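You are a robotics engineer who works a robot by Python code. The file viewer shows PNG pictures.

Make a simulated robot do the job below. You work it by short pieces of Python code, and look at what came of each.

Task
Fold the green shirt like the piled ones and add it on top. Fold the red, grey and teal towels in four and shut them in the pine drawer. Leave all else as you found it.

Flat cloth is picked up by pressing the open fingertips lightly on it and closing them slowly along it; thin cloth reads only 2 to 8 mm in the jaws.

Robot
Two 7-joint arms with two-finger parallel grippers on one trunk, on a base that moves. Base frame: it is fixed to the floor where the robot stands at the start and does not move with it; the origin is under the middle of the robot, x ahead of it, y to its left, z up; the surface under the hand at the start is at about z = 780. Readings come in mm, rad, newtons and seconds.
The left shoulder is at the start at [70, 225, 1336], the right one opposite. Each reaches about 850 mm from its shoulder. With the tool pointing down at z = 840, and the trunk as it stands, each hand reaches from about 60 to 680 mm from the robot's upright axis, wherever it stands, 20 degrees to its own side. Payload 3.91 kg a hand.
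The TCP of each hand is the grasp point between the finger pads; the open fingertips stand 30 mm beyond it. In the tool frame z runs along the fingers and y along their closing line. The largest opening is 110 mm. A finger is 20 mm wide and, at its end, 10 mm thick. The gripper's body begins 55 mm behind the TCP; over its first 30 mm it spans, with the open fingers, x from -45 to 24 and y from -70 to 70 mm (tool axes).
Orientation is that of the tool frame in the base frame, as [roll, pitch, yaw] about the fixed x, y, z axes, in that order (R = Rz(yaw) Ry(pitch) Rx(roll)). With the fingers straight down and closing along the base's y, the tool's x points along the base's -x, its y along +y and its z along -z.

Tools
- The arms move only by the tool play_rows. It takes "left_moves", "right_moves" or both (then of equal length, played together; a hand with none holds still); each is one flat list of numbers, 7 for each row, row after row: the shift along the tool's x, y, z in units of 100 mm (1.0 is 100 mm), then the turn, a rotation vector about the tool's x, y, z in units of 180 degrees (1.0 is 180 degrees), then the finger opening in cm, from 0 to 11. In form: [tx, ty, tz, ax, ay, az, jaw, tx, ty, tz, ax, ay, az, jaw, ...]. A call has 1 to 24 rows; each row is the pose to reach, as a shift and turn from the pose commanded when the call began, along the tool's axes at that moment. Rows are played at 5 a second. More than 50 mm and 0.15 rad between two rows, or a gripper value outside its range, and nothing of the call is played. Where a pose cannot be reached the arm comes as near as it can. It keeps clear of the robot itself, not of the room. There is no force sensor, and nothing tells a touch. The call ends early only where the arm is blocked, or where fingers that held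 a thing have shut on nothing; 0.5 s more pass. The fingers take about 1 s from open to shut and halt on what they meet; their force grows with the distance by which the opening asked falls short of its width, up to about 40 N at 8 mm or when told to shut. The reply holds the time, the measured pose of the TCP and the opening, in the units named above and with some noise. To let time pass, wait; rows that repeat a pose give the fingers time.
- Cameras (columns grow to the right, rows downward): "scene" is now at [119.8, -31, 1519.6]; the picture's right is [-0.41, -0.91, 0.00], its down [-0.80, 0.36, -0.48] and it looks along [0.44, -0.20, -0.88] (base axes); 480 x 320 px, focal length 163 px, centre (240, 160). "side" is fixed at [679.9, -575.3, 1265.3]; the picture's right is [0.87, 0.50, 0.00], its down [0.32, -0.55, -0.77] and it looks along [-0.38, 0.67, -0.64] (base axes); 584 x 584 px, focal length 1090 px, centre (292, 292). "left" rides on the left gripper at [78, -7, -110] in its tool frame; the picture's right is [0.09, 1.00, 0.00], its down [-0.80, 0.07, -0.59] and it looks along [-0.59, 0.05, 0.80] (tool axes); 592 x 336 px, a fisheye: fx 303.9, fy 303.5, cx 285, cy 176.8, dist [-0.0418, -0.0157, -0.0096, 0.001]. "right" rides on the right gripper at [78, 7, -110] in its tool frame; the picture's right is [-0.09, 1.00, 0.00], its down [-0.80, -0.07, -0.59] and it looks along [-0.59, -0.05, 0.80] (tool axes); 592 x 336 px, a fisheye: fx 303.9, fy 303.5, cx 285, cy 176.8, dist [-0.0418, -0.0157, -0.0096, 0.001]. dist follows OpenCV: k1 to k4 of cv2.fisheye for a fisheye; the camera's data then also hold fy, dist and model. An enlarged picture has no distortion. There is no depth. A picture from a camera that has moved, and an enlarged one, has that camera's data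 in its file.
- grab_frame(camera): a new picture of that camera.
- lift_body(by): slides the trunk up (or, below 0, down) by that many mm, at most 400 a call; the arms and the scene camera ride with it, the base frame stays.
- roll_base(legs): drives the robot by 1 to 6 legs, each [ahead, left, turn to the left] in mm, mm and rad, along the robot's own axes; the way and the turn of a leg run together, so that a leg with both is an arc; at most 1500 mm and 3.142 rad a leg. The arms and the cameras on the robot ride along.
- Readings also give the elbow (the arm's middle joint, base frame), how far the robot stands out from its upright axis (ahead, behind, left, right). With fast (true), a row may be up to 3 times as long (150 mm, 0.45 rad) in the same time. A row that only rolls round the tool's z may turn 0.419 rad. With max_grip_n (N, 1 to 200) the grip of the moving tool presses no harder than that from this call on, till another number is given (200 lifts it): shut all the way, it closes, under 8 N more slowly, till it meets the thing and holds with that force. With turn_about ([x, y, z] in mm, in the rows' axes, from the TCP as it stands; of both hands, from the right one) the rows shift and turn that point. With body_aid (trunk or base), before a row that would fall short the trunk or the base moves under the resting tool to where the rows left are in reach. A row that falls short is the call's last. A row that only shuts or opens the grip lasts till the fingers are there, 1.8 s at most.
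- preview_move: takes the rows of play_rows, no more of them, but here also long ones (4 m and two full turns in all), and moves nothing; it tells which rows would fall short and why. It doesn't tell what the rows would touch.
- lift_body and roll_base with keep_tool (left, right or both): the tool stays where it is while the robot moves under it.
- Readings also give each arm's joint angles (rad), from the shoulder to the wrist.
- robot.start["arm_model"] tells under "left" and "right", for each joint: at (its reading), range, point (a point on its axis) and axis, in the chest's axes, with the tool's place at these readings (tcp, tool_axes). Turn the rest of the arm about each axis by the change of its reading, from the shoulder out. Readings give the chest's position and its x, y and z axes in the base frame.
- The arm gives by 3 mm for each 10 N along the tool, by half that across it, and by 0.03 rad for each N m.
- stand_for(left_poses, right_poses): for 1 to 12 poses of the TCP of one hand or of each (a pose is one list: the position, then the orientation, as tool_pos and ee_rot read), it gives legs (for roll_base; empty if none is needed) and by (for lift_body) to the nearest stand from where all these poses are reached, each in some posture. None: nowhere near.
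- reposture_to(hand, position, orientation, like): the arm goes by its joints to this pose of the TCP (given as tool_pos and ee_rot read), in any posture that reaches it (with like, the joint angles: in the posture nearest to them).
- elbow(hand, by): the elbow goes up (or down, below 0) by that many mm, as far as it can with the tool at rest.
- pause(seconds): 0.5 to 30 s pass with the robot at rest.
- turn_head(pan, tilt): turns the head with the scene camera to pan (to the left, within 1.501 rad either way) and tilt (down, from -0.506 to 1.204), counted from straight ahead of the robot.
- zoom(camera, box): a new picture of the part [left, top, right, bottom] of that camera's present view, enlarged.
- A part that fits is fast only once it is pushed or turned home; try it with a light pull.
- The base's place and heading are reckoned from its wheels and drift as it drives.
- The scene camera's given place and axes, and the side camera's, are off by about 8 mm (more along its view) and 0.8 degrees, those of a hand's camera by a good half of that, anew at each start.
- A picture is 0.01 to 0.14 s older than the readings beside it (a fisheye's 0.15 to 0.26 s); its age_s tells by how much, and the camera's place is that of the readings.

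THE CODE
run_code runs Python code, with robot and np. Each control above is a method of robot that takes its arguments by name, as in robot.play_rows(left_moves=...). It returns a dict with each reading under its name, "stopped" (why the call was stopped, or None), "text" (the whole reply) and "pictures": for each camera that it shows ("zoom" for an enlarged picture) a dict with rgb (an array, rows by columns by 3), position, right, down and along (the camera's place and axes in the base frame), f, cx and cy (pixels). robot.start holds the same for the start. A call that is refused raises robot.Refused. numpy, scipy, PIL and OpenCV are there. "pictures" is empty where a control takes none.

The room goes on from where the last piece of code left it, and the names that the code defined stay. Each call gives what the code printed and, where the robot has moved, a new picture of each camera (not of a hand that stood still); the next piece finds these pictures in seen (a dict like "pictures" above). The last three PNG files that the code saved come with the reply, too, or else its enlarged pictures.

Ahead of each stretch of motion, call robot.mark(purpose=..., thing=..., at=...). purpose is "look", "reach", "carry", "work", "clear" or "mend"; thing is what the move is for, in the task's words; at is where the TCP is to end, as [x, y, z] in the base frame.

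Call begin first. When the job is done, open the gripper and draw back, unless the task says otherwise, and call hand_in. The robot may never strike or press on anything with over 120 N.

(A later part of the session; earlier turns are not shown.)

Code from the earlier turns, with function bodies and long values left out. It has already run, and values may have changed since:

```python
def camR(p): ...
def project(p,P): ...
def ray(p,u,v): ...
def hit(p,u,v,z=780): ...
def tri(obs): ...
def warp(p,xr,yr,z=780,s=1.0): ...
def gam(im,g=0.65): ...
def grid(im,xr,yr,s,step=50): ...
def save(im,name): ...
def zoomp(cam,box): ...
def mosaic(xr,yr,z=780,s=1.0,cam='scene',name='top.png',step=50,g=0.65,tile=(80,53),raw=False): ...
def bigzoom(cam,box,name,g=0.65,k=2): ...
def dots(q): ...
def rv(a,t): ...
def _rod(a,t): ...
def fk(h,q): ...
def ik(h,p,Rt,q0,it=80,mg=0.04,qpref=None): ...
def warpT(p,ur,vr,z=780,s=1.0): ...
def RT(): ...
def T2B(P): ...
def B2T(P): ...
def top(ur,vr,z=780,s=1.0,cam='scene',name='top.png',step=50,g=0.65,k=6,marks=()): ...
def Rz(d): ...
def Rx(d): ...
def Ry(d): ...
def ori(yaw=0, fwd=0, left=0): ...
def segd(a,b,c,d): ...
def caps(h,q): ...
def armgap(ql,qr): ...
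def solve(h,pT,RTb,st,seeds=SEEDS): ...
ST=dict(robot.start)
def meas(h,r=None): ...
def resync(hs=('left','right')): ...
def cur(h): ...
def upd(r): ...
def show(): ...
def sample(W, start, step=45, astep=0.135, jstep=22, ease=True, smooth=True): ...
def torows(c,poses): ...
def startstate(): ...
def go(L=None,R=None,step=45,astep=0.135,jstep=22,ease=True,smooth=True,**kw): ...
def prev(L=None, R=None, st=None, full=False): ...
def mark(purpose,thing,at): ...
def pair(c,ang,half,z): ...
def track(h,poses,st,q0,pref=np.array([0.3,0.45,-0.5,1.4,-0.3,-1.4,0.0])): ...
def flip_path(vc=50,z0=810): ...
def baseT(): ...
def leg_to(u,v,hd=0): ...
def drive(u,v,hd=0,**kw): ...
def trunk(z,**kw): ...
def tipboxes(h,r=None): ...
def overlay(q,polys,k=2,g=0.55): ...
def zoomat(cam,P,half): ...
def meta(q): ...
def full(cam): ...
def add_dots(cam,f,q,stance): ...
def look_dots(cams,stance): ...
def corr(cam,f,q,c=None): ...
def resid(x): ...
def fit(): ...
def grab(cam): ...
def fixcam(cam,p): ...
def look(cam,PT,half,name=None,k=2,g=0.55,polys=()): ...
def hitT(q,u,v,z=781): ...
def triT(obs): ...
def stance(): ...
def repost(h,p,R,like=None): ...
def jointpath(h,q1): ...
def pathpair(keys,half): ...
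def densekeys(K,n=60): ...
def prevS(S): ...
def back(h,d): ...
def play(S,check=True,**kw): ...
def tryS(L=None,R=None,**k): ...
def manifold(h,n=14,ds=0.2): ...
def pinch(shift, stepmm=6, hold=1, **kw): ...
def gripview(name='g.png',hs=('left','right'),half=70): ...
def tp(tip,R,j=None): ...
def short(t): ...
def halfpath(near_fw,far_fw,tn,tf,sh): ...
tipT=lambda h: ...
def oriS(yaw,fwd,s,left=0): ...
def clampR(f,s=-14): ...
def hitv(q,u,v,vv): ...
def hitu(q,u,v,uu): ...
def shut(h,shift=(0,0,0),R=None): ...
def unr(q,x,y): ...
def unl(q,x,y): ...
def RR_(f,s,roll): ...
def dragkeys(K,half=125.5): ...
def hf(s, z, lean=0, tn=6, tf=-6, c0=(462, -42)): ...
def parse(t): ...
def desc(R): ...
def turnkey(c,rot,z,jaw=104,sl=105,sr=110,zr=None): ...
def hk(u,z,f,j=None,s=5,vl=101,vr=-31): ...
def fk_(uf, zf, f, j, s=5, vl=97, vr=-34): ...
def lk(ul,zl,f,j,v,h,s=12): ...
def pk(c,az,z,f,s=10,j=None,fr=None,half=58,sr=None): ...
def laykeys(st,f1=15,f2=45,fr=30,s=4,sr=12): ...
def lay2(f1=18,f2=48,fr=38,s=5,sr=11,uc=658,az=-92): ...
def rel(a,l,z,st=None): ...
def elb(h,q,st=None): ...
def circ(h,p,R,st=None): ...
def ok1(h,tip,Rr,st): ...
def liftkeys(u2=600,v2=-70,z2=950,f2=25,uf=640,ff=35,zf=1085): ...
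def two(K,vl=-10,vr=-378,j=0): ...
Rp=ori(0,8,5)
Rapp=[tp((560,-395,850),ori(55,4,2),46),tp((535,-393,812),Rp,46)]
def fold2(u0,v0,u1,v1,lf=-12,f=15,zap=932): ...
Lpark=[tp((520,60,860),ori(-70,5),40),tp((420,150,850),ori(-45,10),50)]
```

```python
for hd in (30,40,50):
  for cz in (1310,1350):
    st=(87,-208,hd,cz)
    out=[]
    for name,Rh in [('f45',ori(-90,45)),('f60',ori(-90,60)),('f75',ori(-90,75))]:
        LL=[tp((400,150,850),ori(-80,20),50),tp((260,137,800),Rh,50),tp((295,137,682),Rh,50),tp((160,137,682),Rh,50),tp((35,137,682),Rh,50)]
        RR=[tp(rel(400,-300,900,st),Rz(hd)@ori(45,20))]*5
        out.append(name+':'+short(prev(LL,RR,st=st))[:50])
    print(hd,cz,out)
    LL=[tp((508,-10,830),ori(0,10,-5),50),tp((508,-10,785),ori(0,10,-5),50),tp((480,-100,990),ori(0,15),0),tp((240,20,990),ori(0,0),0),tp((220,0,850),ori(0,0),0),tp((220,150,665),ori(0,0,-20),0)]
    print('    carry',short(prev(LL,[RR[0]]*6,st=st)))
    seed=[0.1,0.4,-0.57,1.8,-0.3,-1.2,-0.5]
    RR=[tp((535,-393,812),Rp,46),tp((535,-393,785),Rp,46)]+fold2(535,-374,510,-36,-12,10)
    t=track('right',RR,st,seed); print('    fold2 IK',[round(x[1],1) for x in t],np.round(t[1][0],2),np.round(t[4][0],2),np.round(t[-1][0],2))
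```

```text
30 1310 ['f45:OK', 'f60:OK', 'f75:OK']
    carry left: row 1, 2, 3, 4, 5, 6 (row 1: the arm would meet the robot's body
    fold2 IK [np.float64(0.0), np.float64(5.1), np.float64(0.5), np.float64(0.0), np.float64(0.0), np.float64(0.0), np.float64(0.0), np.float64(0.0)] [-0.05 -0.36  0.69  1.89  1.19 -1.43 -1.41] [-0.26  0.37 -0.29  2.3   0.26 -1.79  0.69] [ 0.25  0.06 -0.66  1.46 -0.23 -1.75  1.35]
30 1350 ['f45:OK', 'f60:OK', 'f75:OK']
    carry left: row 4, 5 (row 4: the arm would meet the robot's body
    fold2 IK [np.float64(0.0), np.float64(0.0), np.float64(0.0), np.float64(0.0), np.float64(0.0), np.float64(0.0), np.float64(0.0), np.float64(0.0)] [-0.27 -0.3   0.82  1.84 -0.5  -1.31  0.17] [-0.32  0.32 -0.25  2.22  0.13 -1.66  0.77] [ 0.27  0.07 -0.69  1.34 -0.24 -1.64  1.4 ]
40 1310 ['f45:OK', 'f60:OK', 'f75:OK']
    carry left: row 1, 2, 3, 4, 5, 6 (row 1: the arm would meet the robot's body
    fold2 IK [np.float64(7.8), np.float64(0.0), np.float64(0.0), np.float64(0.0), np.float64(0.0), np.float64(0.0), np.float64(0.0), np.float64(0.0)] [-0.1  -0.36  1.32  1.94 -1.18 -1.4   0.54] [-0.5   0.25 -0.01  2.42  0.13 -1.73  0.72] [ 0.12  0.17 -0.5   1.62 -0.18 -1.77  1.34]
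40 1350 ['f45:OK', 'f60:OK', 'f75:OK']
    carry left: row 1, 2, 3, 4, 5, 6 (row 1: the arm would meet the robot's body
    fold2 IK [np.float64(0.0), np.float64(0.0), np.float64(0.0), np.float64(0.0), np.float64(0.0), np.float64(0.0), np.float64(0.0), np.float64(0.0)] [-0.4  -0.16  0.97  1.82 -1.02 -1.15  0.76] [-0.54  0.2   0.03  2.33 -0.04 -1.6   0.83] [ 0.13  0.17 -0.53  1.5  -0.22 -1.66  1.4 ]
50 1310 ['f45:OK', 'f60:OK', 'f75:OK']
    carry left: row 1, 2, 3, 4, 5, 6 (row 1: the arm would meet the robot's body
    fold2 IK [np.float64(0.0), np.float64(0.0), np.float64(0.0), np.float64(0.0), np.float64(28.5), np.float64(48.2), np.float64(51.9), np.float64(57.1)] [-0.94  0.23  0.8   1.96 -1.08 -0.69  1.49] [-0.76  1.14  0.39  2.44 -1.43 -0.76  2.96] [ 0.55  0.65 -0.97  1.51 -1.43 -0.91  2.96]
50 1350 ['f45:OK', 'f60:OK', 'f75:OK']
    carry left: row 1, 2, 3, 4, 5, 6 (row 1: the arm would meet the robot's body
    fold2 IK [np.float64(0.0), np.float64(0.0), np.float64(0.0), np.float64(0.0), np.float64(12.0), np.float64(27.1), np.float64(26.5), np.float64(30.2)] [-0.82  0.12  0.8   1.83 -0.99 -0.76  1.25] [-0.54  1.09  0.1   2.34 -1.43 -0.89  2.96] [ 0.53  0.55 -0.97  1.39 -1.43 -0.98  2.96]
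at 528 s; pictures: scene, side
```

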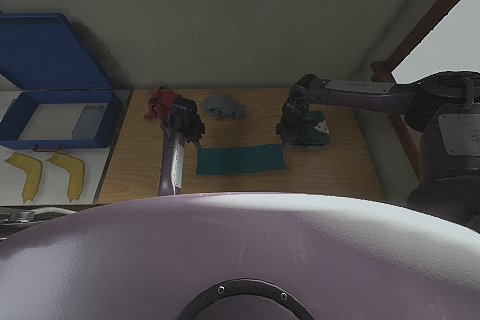

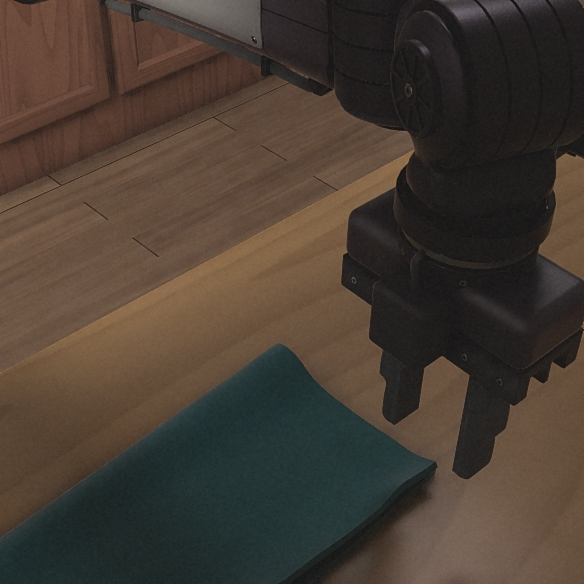

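```python
mark('reach','teal towel',(530,-393,815))
trunk(1345); drive(87,-208,25); show()
r=upd(robot.elbow(hand='right',by=-200)); resync(['right']); show(); print('elbows',B2T(ST['left_elbow']),B2T(ST['right_elbow']))
c=top((340,720),(-460,60),z=788,s=1.9,cam='scene',name='c.png',step=20,g=0.45)
Rapp=[tp((570,-330,865),ori(50,6,2),46),tp((535,-393,812),Rp,46)]
for lf,f in [(-15,8),(-8,8)]:
    RR=Rapp+[tp((535,-393,785),Rp,46)]+[tp(p+30*R[:,2],ori(0,f,l),0) for (p,R,j),l in zip(fold2(535,-374,510,-36),(4,2,0,lf*.4,lf*.8,lf))]+[tp((510,10,815),ori(0,f,lf/2),40)]
    tryS([tp((330,190,860),ori(-75,25),50)]+[(None,None,None)]*(len(RR)-1),RR)
```

```text
left T [456.8 181.2 899.8] d [0. 0. 0.] jaw 40.2 q [0.185, -0.068, 0.035, 1.545, -0.356, -1.77, -1.243]
right T [ 615.6 -163.6  899.9] d [0. 0. 0.] jaw 40.2 q [1.412, 0.595, -1.943, 1.438, -1.119, -0.047, 0.859]
t 530.7 base [  92. -202.] 25.4 chest z 1345.4 out [560.0, 260.0, 290.0, 460.0]
left T [457.1 180.3 900.3] d [ 0.4 -0.8  0.5] jaw 40.2 q [0.185, -0.066, 0.033, 1.541, -0.356, -1.768, -1.241]
right T [ 615.5 -164.3  899.5] d [0. 0. 0.] jaw 40.2 q [0.981, 0.609, -1.25, 1.342, -1.44, -0.429, 0.635]
t 532.1 base [  92. -202.] 25.5 chest z 1346.2 out [580.0, 260.0, 290.0, 460.0]
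elbows [ 131.76   44.46 1056.  ] [ 512.27 -423.74 1209.  ]
31 left hand would fall short: row 5, 6, 7, 8, 9, 10, 11, 12, 13, 14, 15, 16, 17, 18, 19, 20, 21, 22, 23, 24 (row 5: the arm would meet the robot's body; short by 16.0 mm and 0.052 rad; another posture of the arm reaches the last pose; with body_aid the robot looks for a place from which the rows are in reach)
right hand would fall short: row 18, 19, 20, 21, 22, 23, 24 (row 18: joint 5, 7 at its end (1 is at the shoulder); short by 6.0 mm and 0.0 rad; another posture of the arm reaches the last pose; with body_aid the robot looks for a place from which the rows are in reach)
31 left hand would fall short: row 5, 6, 7, 8, 9, 10, 11, 12, 13, 14, 15, 16, 17, 18, 19, 20, 21, 22, 23, 24 (row 5: the arm would meet the robot's body; short by 16.0 mm and 0.052 rad; another posture of the arm reaches the last pose; with body_aid the robot looks for a place from which the rows are in reach)
right hand would fall short: row 19, 20, 21, 22, 23 (row 19: joint 5, 7 at its end (1 is at the shoulder); short by 42.0 mm and 0.035 rad; another posture of the arm reaches the last pose; with body_aid the robot looks for a place from which the rows are in reach)
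at 532 s; pictures: scene, right, left, side, c.png
```

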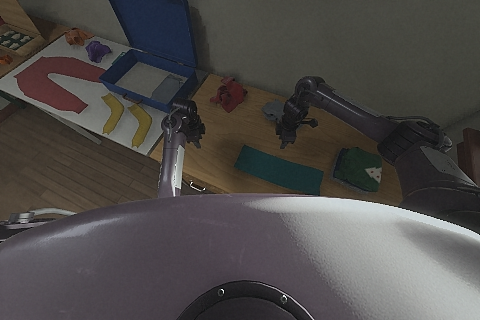

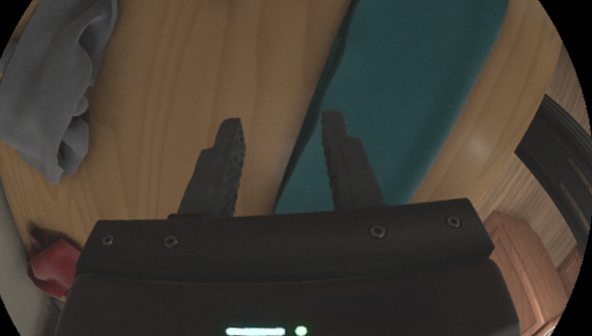

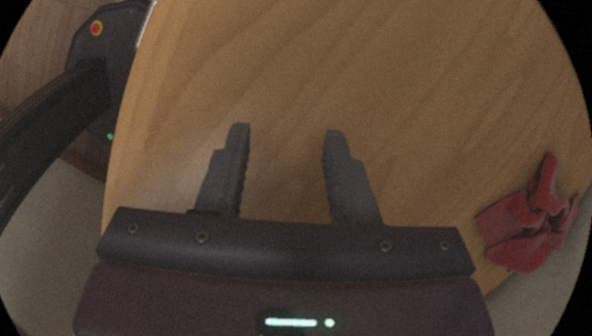

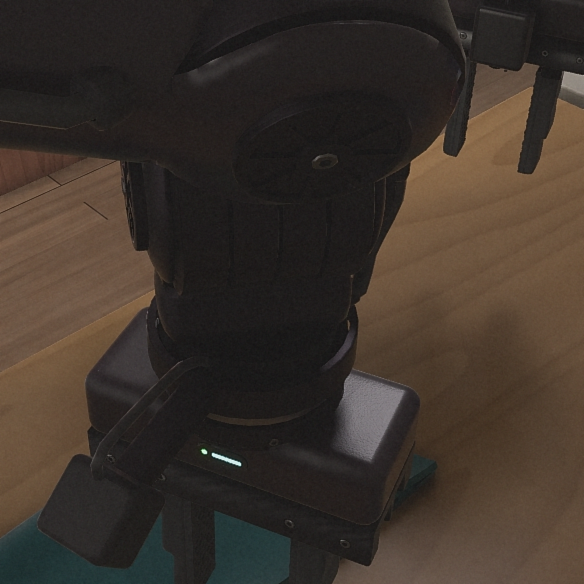

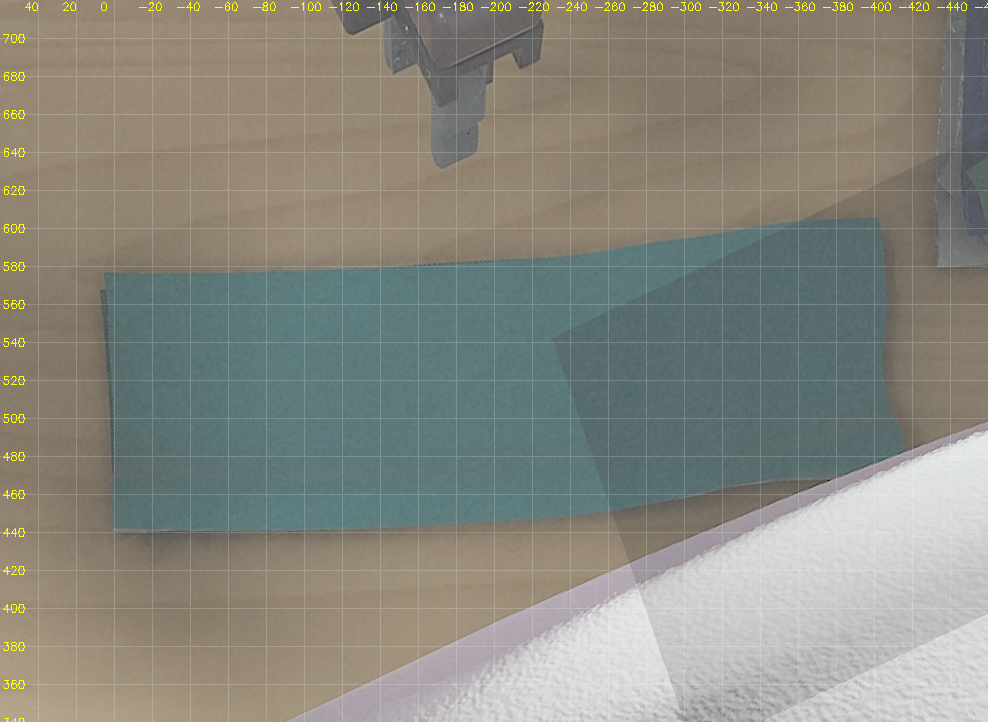

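```python
def selfm(h,p,R,st=None,n=13):
    # postures along the self-motion for a pose, by elbow swivel seeds
    st=st or stance(); res=[]
    for q2 in (0.0,0.2,0.4,0.6,0.9):
        for q3 in (0.4,0,-0.4,-0.8,-1.3):
            pref=np.array([0.0,q2,q3,1.8,0,-1.5,0])
            q=pref.copy()
            for _ in range(3):
                (q,e),=track(h,[(p,R)],st,q,pref=pref)
            if e<0.5 and not any(np.abs(q-x).max()<0.12 for x in res): res.append(q)
    return res
pp=tp((540,-390,850),Rp)[0]
for q in selfm('right',pp,Rp): 
    jp=jointpath('right',q); print(np.round(q,2),elb('right',q).round(0),'zmin',jp[:,2].min(),jp[4])
```

```text
[-0.26 -0.35  0.63  2.04  0.06 -1.52 -0.32] [ 162. -312. 1066.] zmin 880.0 [ 657.   37. 1070.]
[-0.26 -0.34  0.58  2.04  0.25 -1.52 -0.46] [ 163. -316. 1065.] zmin 880.0 [ 665.   37. 1071.]
[-0.26 -0.32  0.54  2.03  0.44 -1.52 -0.6 ] [ 166. -320. 1064.] zmin 880.0 [ 675.   35. 1071.]
at 532 s; pictures: none, as the robot has not moved
```

```python
def f2keys(yaw,f,lf,u0=535,v0=-374,u1=510,v1=-36,zap=932):
    vm=(v0+v1)/2; O=lambda l: ori(yaw,f,l)
    return [tp((u0,v0+8,802),O(4),0),tp((u0+(u1-u0)*0.25,(v0+vm)/2,868),O(2),0),tp(((u0+u1)/2,vm,zap),O(0),0),tp((u0+(u1-u0)*0.8,(vm+v1)/2-8,868),O(lf*0.4),0),tp((u1,v1-24,816),O(lf*0.8),0),tp((u1,v1,809),O(lf),0)]
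for yaw in (180,0):
  for f in (0,10,20,30):
    for lf in (-15,0):
        RR=[tp((570,-330,865),ori((115+yaw)/2,f/2,2),46),tp((535,-393,812),ori(yaw,f,5),46),tp((535,-393,785),ori(yaw,f,5),46)]+f2keys(yaw,f,lf)+[tp((510,10,815),ori(yaw,f,lf/2),40)]
        S=sample({'right':RR},startstate()); print(yaw,f,lf,len(S['right']),short(prevS(S))[:120])
```

```text
180 0 -15 24 OK
180 0 0 24 OK
180 10 -15 24 OK
180 10 0 24 OK
180 20 -15 24 OK
180 20 0 24 OK
180 30 -15 25 OK
180 30 0 25 OK
0 0 -15 30 right: row 19, 20, 21, 22 (row 19: joint 5, 7 at its end (1 is at the shoulder)
0 0 0 30 right: row 19 (row 19: joint 5, 7 at its end (1 is at the shoulder)
0 10 -15 31 right: row 18, 19, 20, 21, 22, 23, 24 (row 18: joint 5, 7 at its end (1 is at the shoulder)
0 10 0 30 right: row 19, 20 (row 19: joint 5, 7 at its end (1 is at the shoulder)
0 20 -15 31 OK
0 20 0 31 OK
0 30 -15 31 OK
0 30 0 31 OK
at 532 s; pictures: scene, side
```

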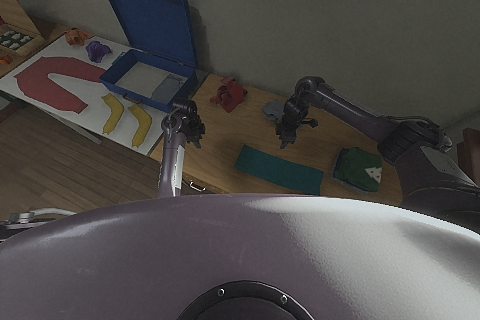

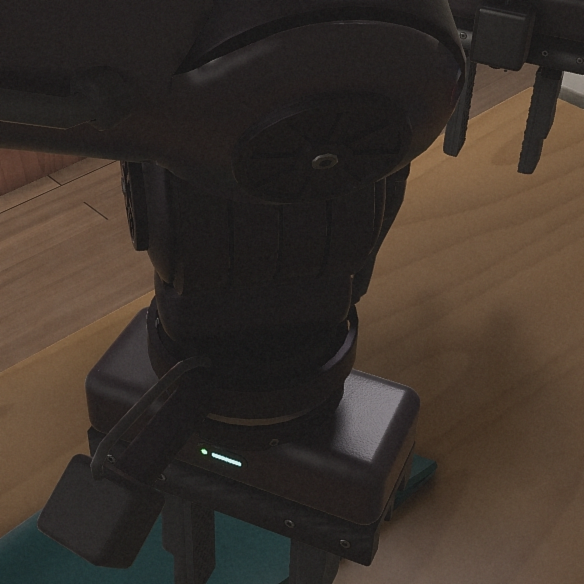

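```python
Rp=ori(180,0,5)
go(None,[tp((570,-330,860),ori(150,0,2),46),tp((534,-391,808),Rp,46)],step=40); show()
r0=look('right',(534,-391,790),110,None,k=1,g=0.45); save(r0['im'],'a.png')
b=top((450,630),(-450,-320),z=786,s=4,cam='right',name='b.png',step=10,k=3,g=0.45)
```

```text
left T [457.3 180.1 900.4] d [ 0.5 -1.1  0.6] jaw 40.2 q [0.188, -0.066, 0.035, 1.538, -0.356, -1.768, -1.243]
right T [ 534.4 -394.3  837.4] d [ 0.4 -0.7 -0.5] jaw 44.1 q [0.841, 1.358, -1.644, 1.834, -0.754, -0.271, -0.798]
t 534.6 base [  92. -202.] 25.5 chest z 1345.5 out [560.0, 260.0, 290.0, 580.0]
at 535 s; pictures: scene, right, side, a.png, b.png
```

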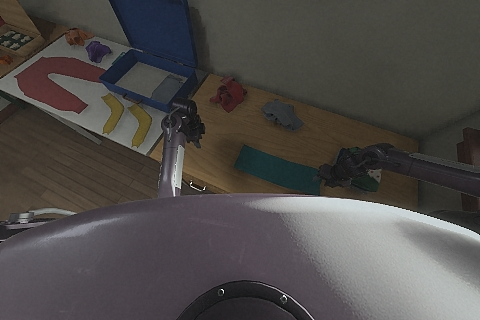

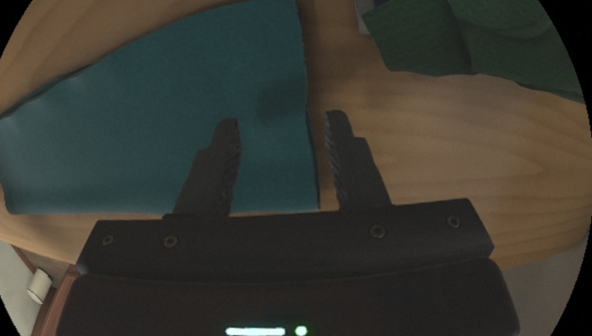

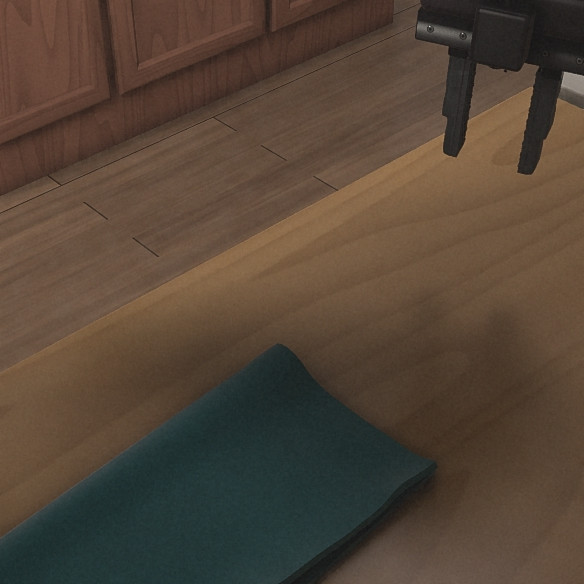

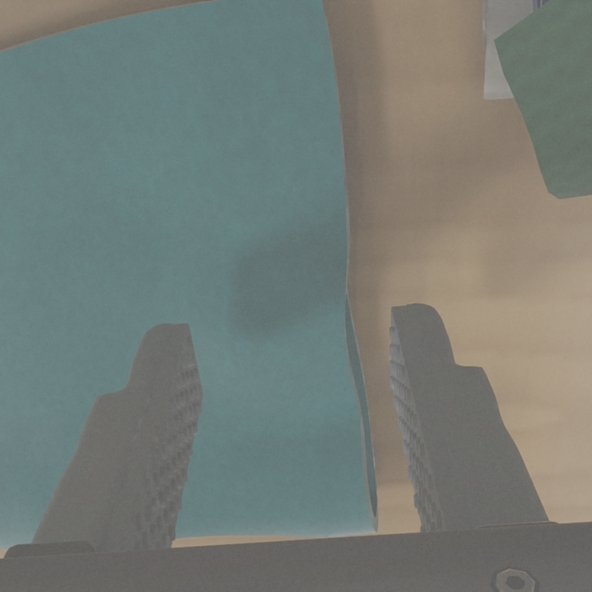

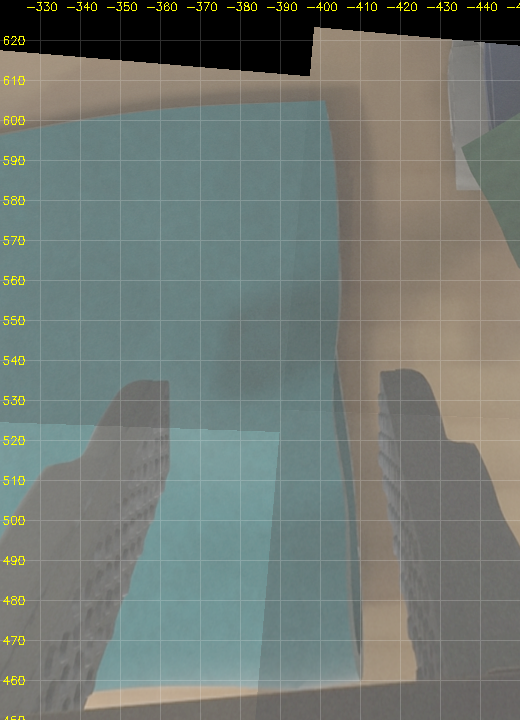

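```python
go(None,[tp((534,-388,795),Rp,44),tp((534,-388,784),Rp,44)],step=12); show()
yv=Rp[:,1]*np.sign(Rp[1,1])
pinch({'right':18*yv+[0,0,-0.5]},stepmm=6); show()
r0=look('right',(534,-370,790),130,None,k=1.3,g=0.45); save(r0['im'],'a.png')
```

```text
left T [457.2 179.9 900.4] d [ 0.4 -1.2  0.6] jaw 40.2 q [0.188, -0.066, 0.035, 1.538, -0.356, -1.768, -1.243]
right T [ 534.5 -390.9  814.8] d [ 0.5 -0.3  0.9] jaw 44.1 q [0.806, 1.3, -1.658, 1.766, -0.705, -0.272, -0.812]
t 535.6 base [  92. -202.] 25.5 chest z 1345.6 out [560.0, 260.0, 290.0, 580.0]
left T [457.2 179.9 900.3] d [ 0.4 -1.2  0.5] jaw 40.2 q [0.188, -0.066, 0.033, 1.536, -0.354, -1.768, -1.243]
right T [ 535.7 -374.3  816.5] d [ 1.7 -1.7  1.5] jaw 7.8 q [0.819, 1.262, -1.644, 1.765, -0.744, -0.29, -0.778]
t 538.1 base [  92. -202.] 25.5 chest z 1345.5 out [560.0, 260.0, 290.0, 570.0]
at 538 s; pictures: scene, right, side, a.png
```

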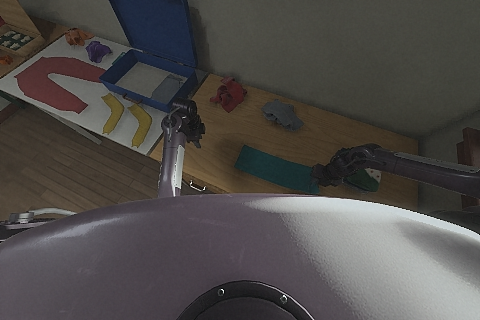

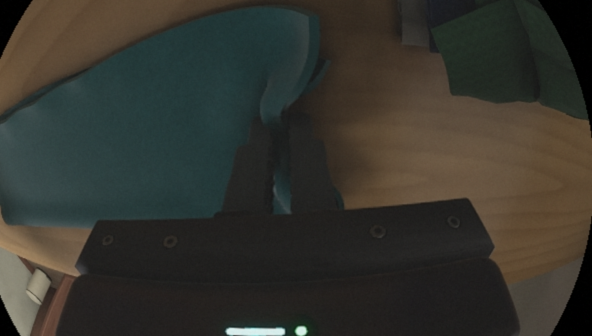

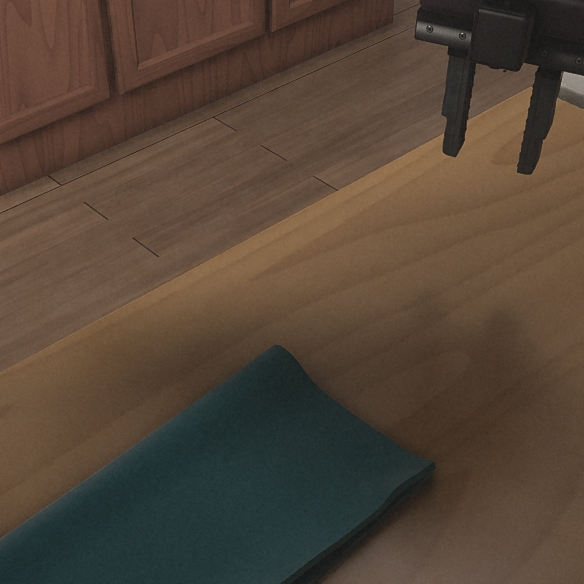

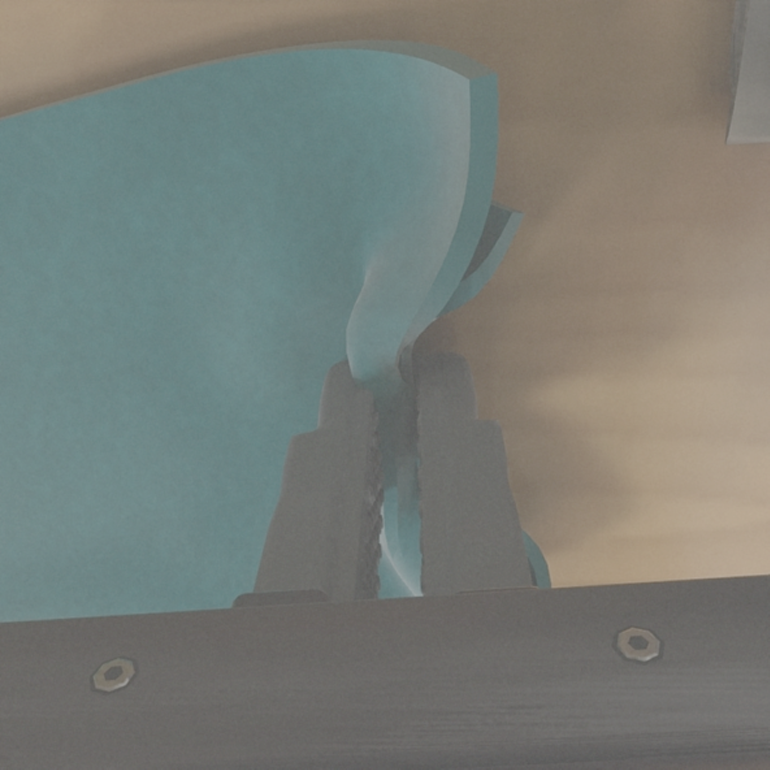

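```python
KF=f2keys(180,0,-15,u0=534,v0=-370,u1=510,v1=-38,zap=930)
mark('work','teal towel',(510,-30,838))
S=tryS(None,KF[:3],step=25); play(S); show()
r0=look('right',tipT('right')-[0,0,40],168,None,k=1.3,g=0.45); save(r0['im'],'a.png')
l0=look('left',(520,-200,850),100,'b.png',k=1.2,g=0.45)
qs=look('scene',(520,-180,820),60,'c.png',k=2,g=0.45)
```

```text
11 every row is in reach
left T [457.  180.1 900.2] d [ 0.2 -1.1  0.4] jaw 40.2 q [0.187, -0.066, 0.033, 1.539, -0.356, -1.768, -1.241]
right T [ 522.  -204.2  960.1] d [ 0.  -0.2  0.1] jaw 6.6 q [1.281, 0.869, -1.648, 1.972, -1.363, -0.297, -0.049]
t 540.8 base [  92. -202.] 25.5 chest z 1346.1 out [560.0, 260.0, 290.0, 510.0]
at 541 s; pictures: scene, right, side, a.png, b.png, c.png
```

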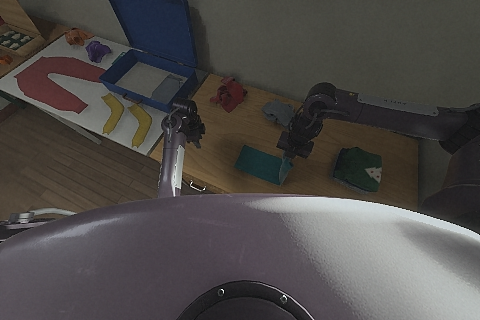

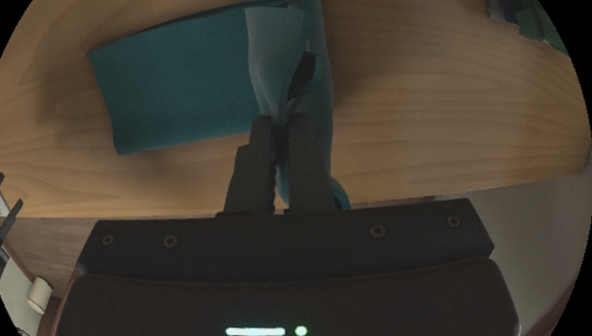

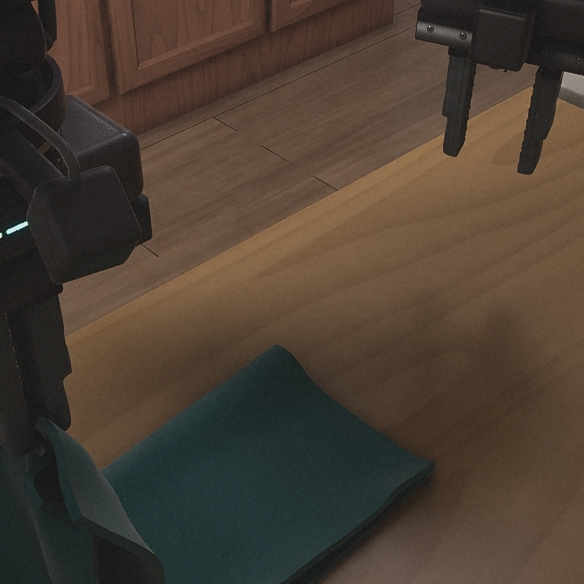

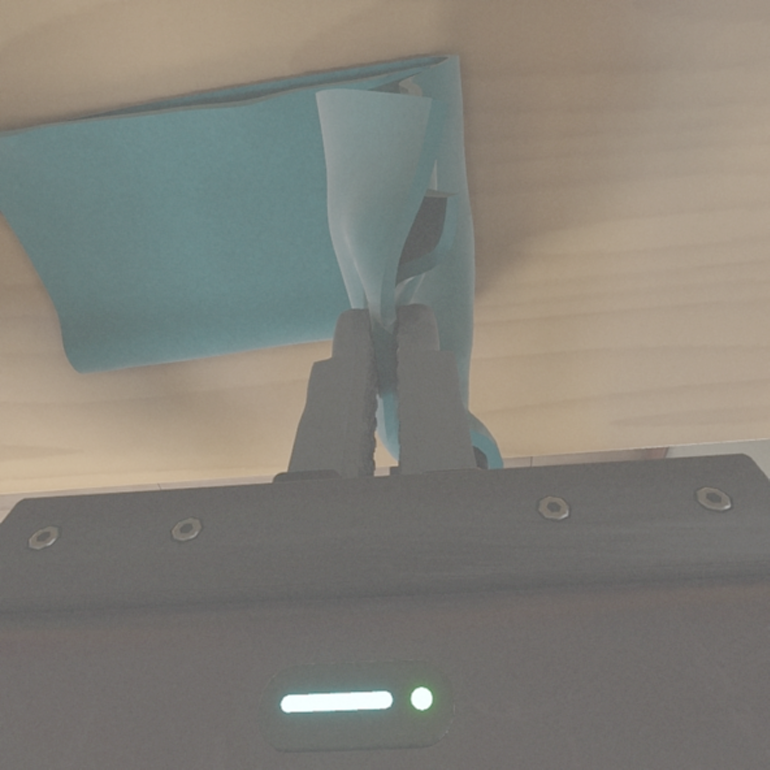

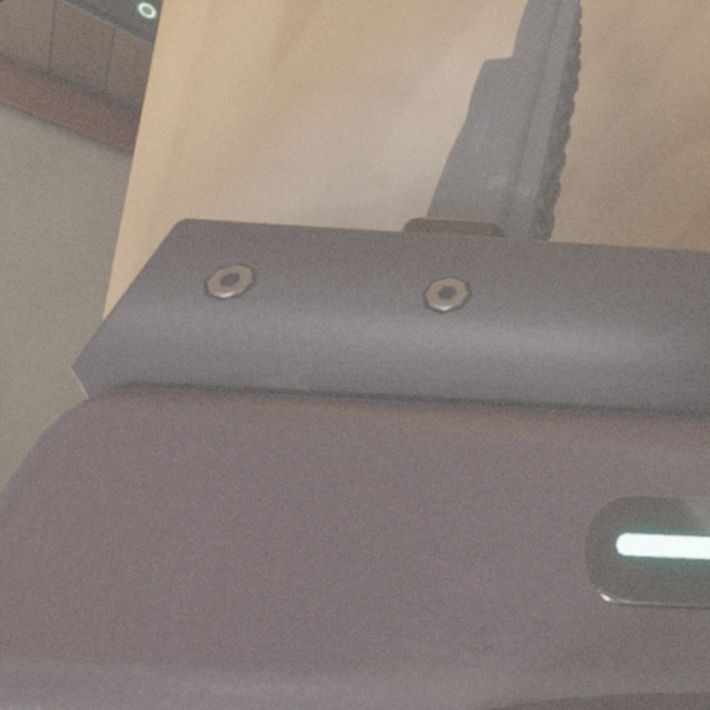

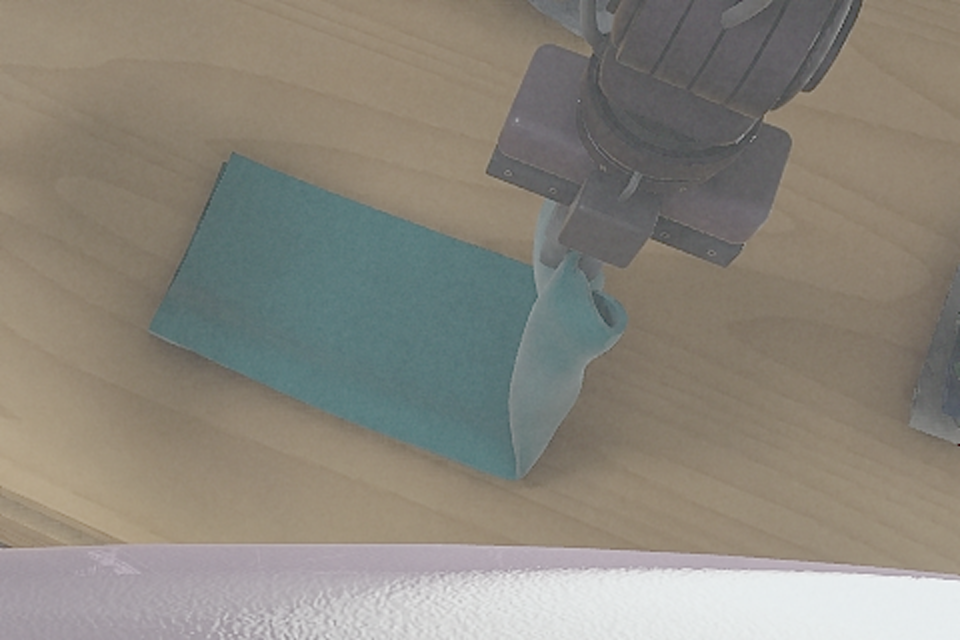

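```python
S=tryS(None,KF[3:],step=20); play(S); show()
r0=look('right',tipT('right'),168,None,k=1.3,g=0.45); save(r0['im'],'a.png')
c=top((400,620),(-260,60),z=795,s=2.8,cam='scene',name='c.png',step=20,g=0.45)
```

```text
12 every row is in reach
left T [456.6 181.3 900. ] d [-0.2  0.2  0.2] jaw 40.2 q [0.185, -0.068, 0.033, 1.543, -0.356, -1.77, -1.241]
right T [510.3 -30.4 837.8] d [ 0.3 -0.2 -0.2] jaw 6.6 q [1.206, -0.106, -1.967, 0.86, -1.332, -0.087, -0.082]
t 544.7 base [  92. -202.] 25.5 chest z 1345.6 out [560.0, 260.0, 290.0, 280.0]
at 545 s; pictures: scene, right, side, a.png, c.png
```

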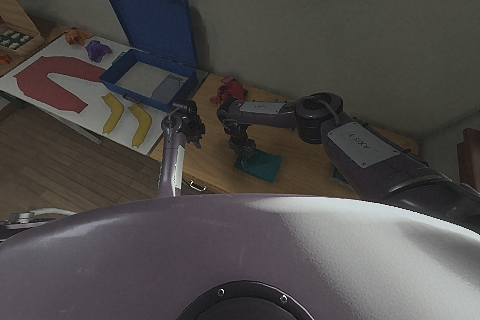

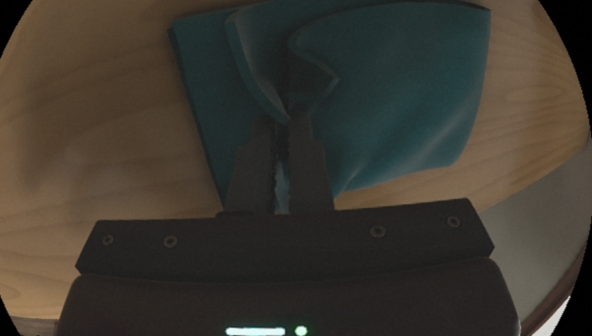

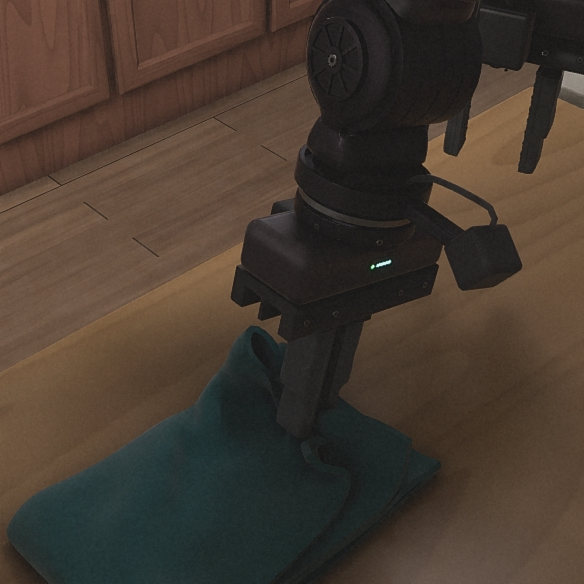

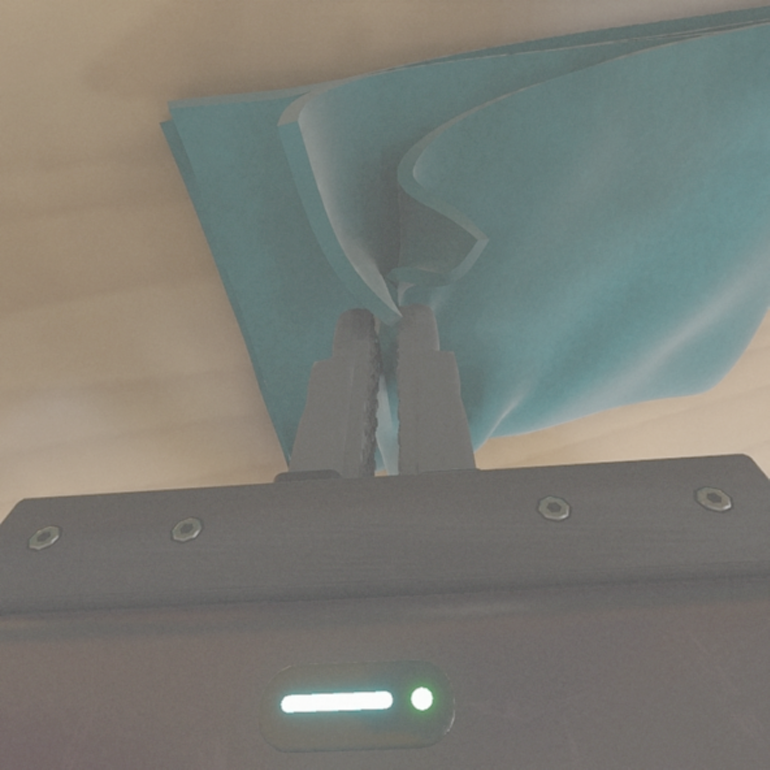

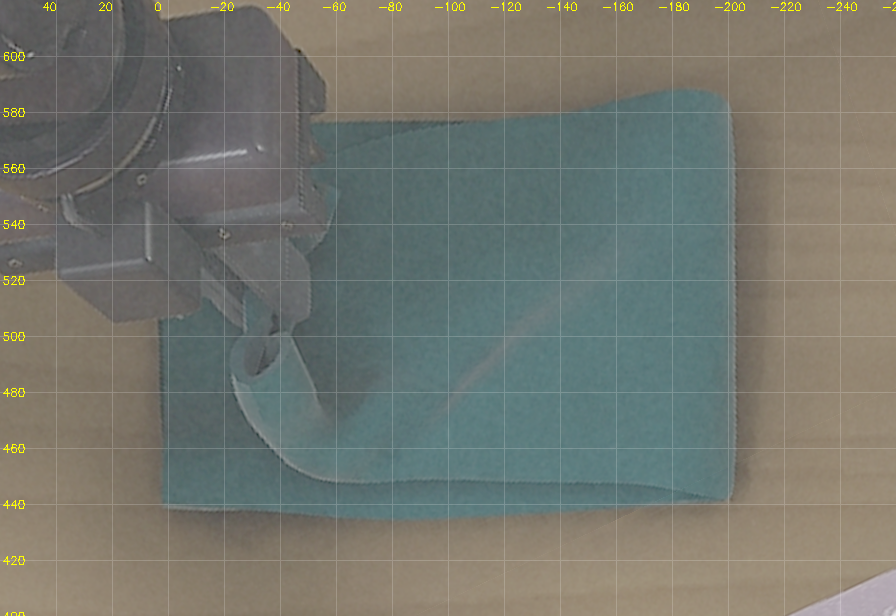

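```python
O=lambda l: ori(180,0,l)
mark('clear','teal towel',(520,0,900))
go(None,[tp((506,-36,810),O(-15),42)],jstep=45)
S=tryS(None,[tp((506,-15,815),O(-10),42),tp((506,10,820),O(-3),42),tp((515,5,870),O(5),42)],step=15); play(S); show()
r0=look('right',(510,-40,795),168,None,k=1.3,g=0.45); save(r0['im'],'a.png')
c=top((400,620),(-260,60),z=795,s=2.8,cam='scene',name='c.png',step=20,g=0.45)
```

```text
8 every row is in reach
left T [456.8 181.1 900. ] d [ 0.  -0.1  0.2] jaw 40.2 q [0.185, -0.068, 0.033, 1.543, -0.356, -1.772, -1.241]
right T [515.6   1.5 900. ] d [ 0.6 -0.9  0.1] jaw 42.5 q [1.323, 0.202, -1.834, 1.349, -1.124, -0.18, 0.007]
t 547.7 base [  92. -202.] 25.5 chest z 1345.3 out [560.0, 260.0, 290.0, 340.0]
at 548 s; pictures: scene, right, side, a.png, c.png
```

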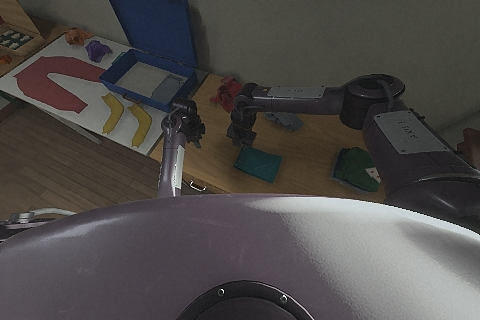

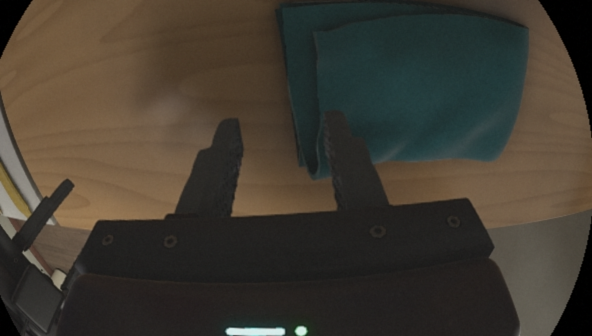

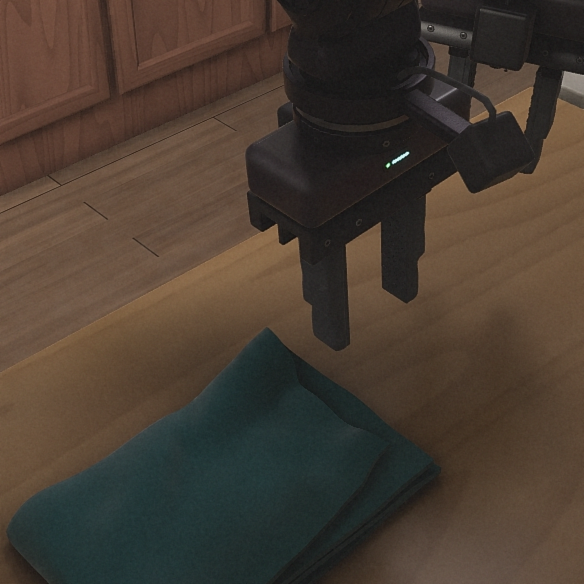

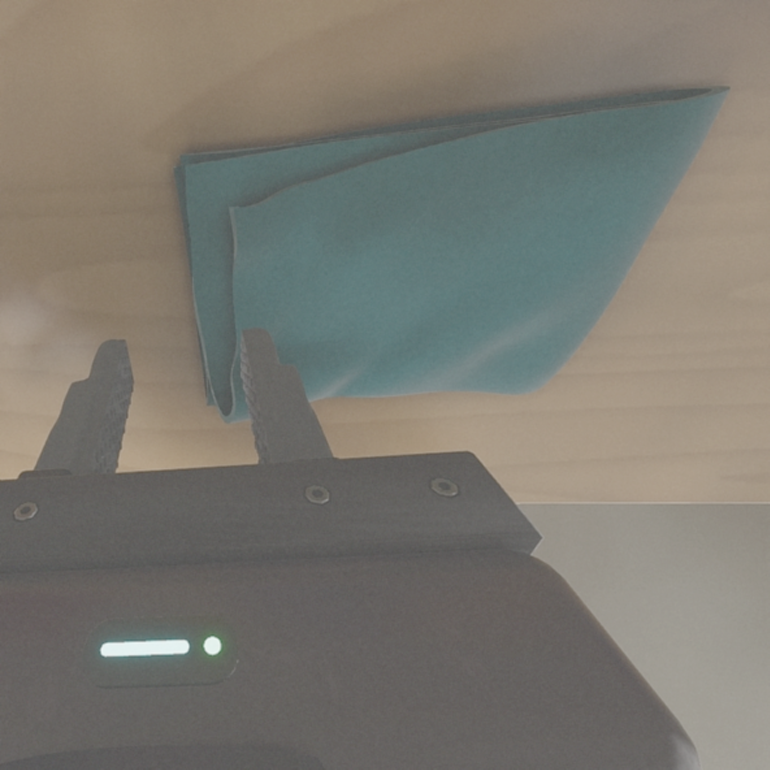

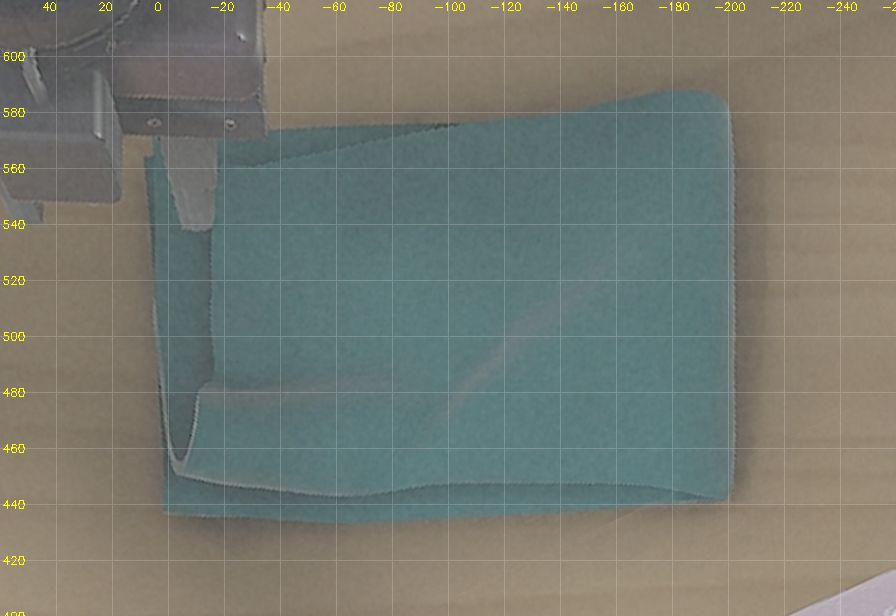

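```python
qh=look('scene',(290,137,690),30,'a.png',k=2,g=0.45,polys=[[(285,96,690),(285,179,690)],[(316,-77,744),(316,350,744)],[(321,-77,780),(321,398,780)]])
ql=look('left',(290,137,690),60,'b.png',k=1.2,g=0.45)
for f in (45,60,75):
    Rh=ori(-90,f)
    LL=[tp((400,200,860),ori(-80,20),50),tp((270,170,800),ori(-90,f-10),50),tp((255,137,715),Rh,40),tp((295,137,682),Rh,40),tp((160,137,682),Rh,0),tp((35,137,682),Rh,0)]
    RR=[tp((560,-100,890),ori(160,10),42),tp((600,-250,890),ori(120,30),42)]+[(None,None,None)]*4
    print(f,end=' '); S=tryS(LL,RR)
```

```text
45 20 every row is in reach
60 20 every row is in reach
75 20 every row is in reach
at 548 s; pictures: scene, side, a.png, b.png
```

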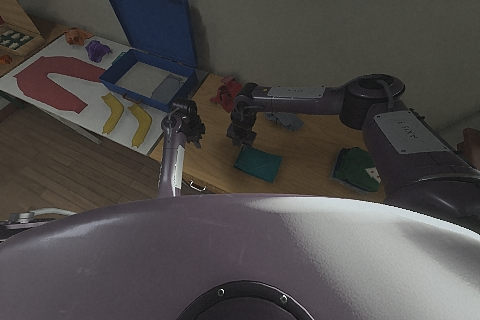

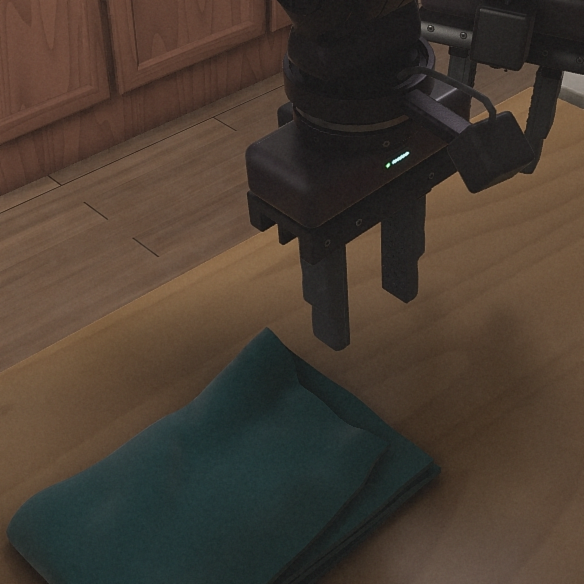

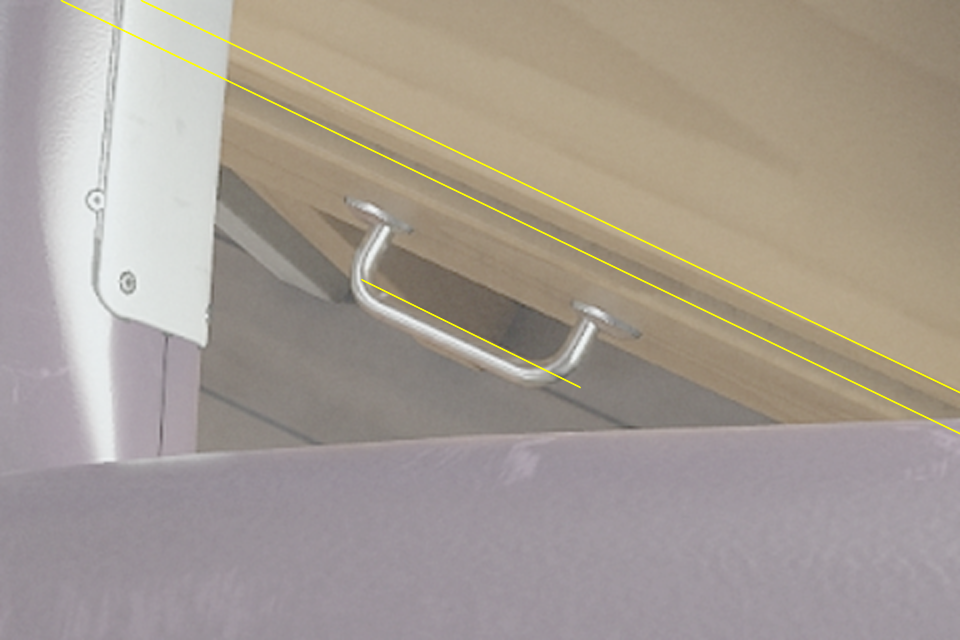

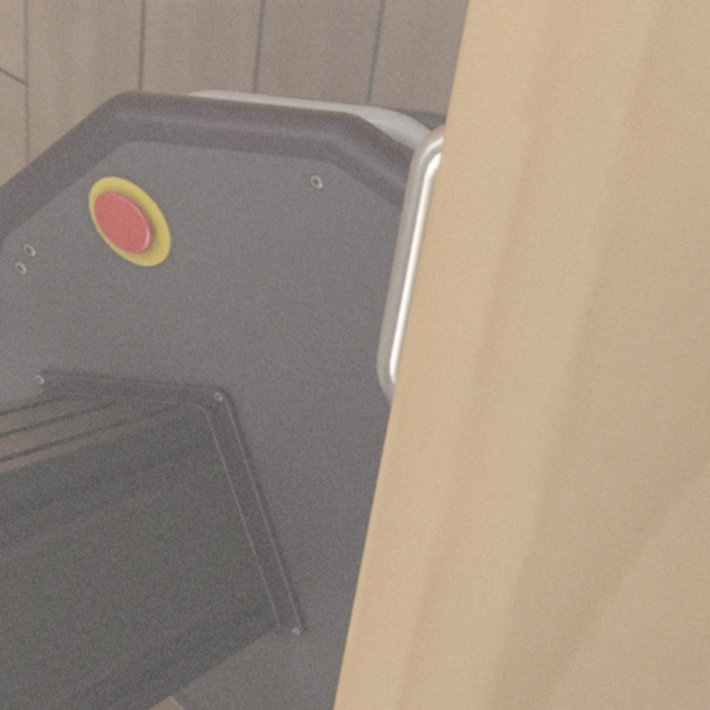

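```python
Rh=ori(-90,65)
LL=[tp((400,200,862),ori(-78,20),44),tp((280,175,815),ori(-88,48),44),tp((238,140,725),Rh,40)]
RR=[tp((560,-100,890),ori(160,10),42),tp((600,-220,895),ori(130,30),42),tp((620,-270,895),ori(115,38),42)]
S=tryS(LL,RR)
mark('reach','pine drawer',(262,137,698))
play(S); show(); print('elbows',B2T(ST['left_elbow']),B2T(ST['right_elbow']))
ql=look('left',(280,137,690),60,'b.png',k=1.5,g=0.45)
qh=look('scene',(290,137,690),30,'a.png',k=2,g=0.45)
```

```text
12 every row is in reach
left T [211.2 139.3 738.5] d [ 0.4 -0.7  0.8] jaw 40.2 q [-0.627, 0.08, 0.375, 1.281, -0.822, 0.37, -1.965]
right T [ 601.8 -269.1  918.6] d [ 0.2  0.9 -0. ] jaw 42.5 q [1.276, 1.056, -2.032, 2.035, -0.649, -1.066, 0.658]
t 551.8 base [  92. -202.] 25.5 chest z 1345.5 out [480.0, 260.0, 410.0, 550.0]
elbows [-102.43  -10.4  1093.  ] [ 496.78 -537.23 1290.  ]
at 552 s; pictures: scene, right, left, side, b.png, a.png
```

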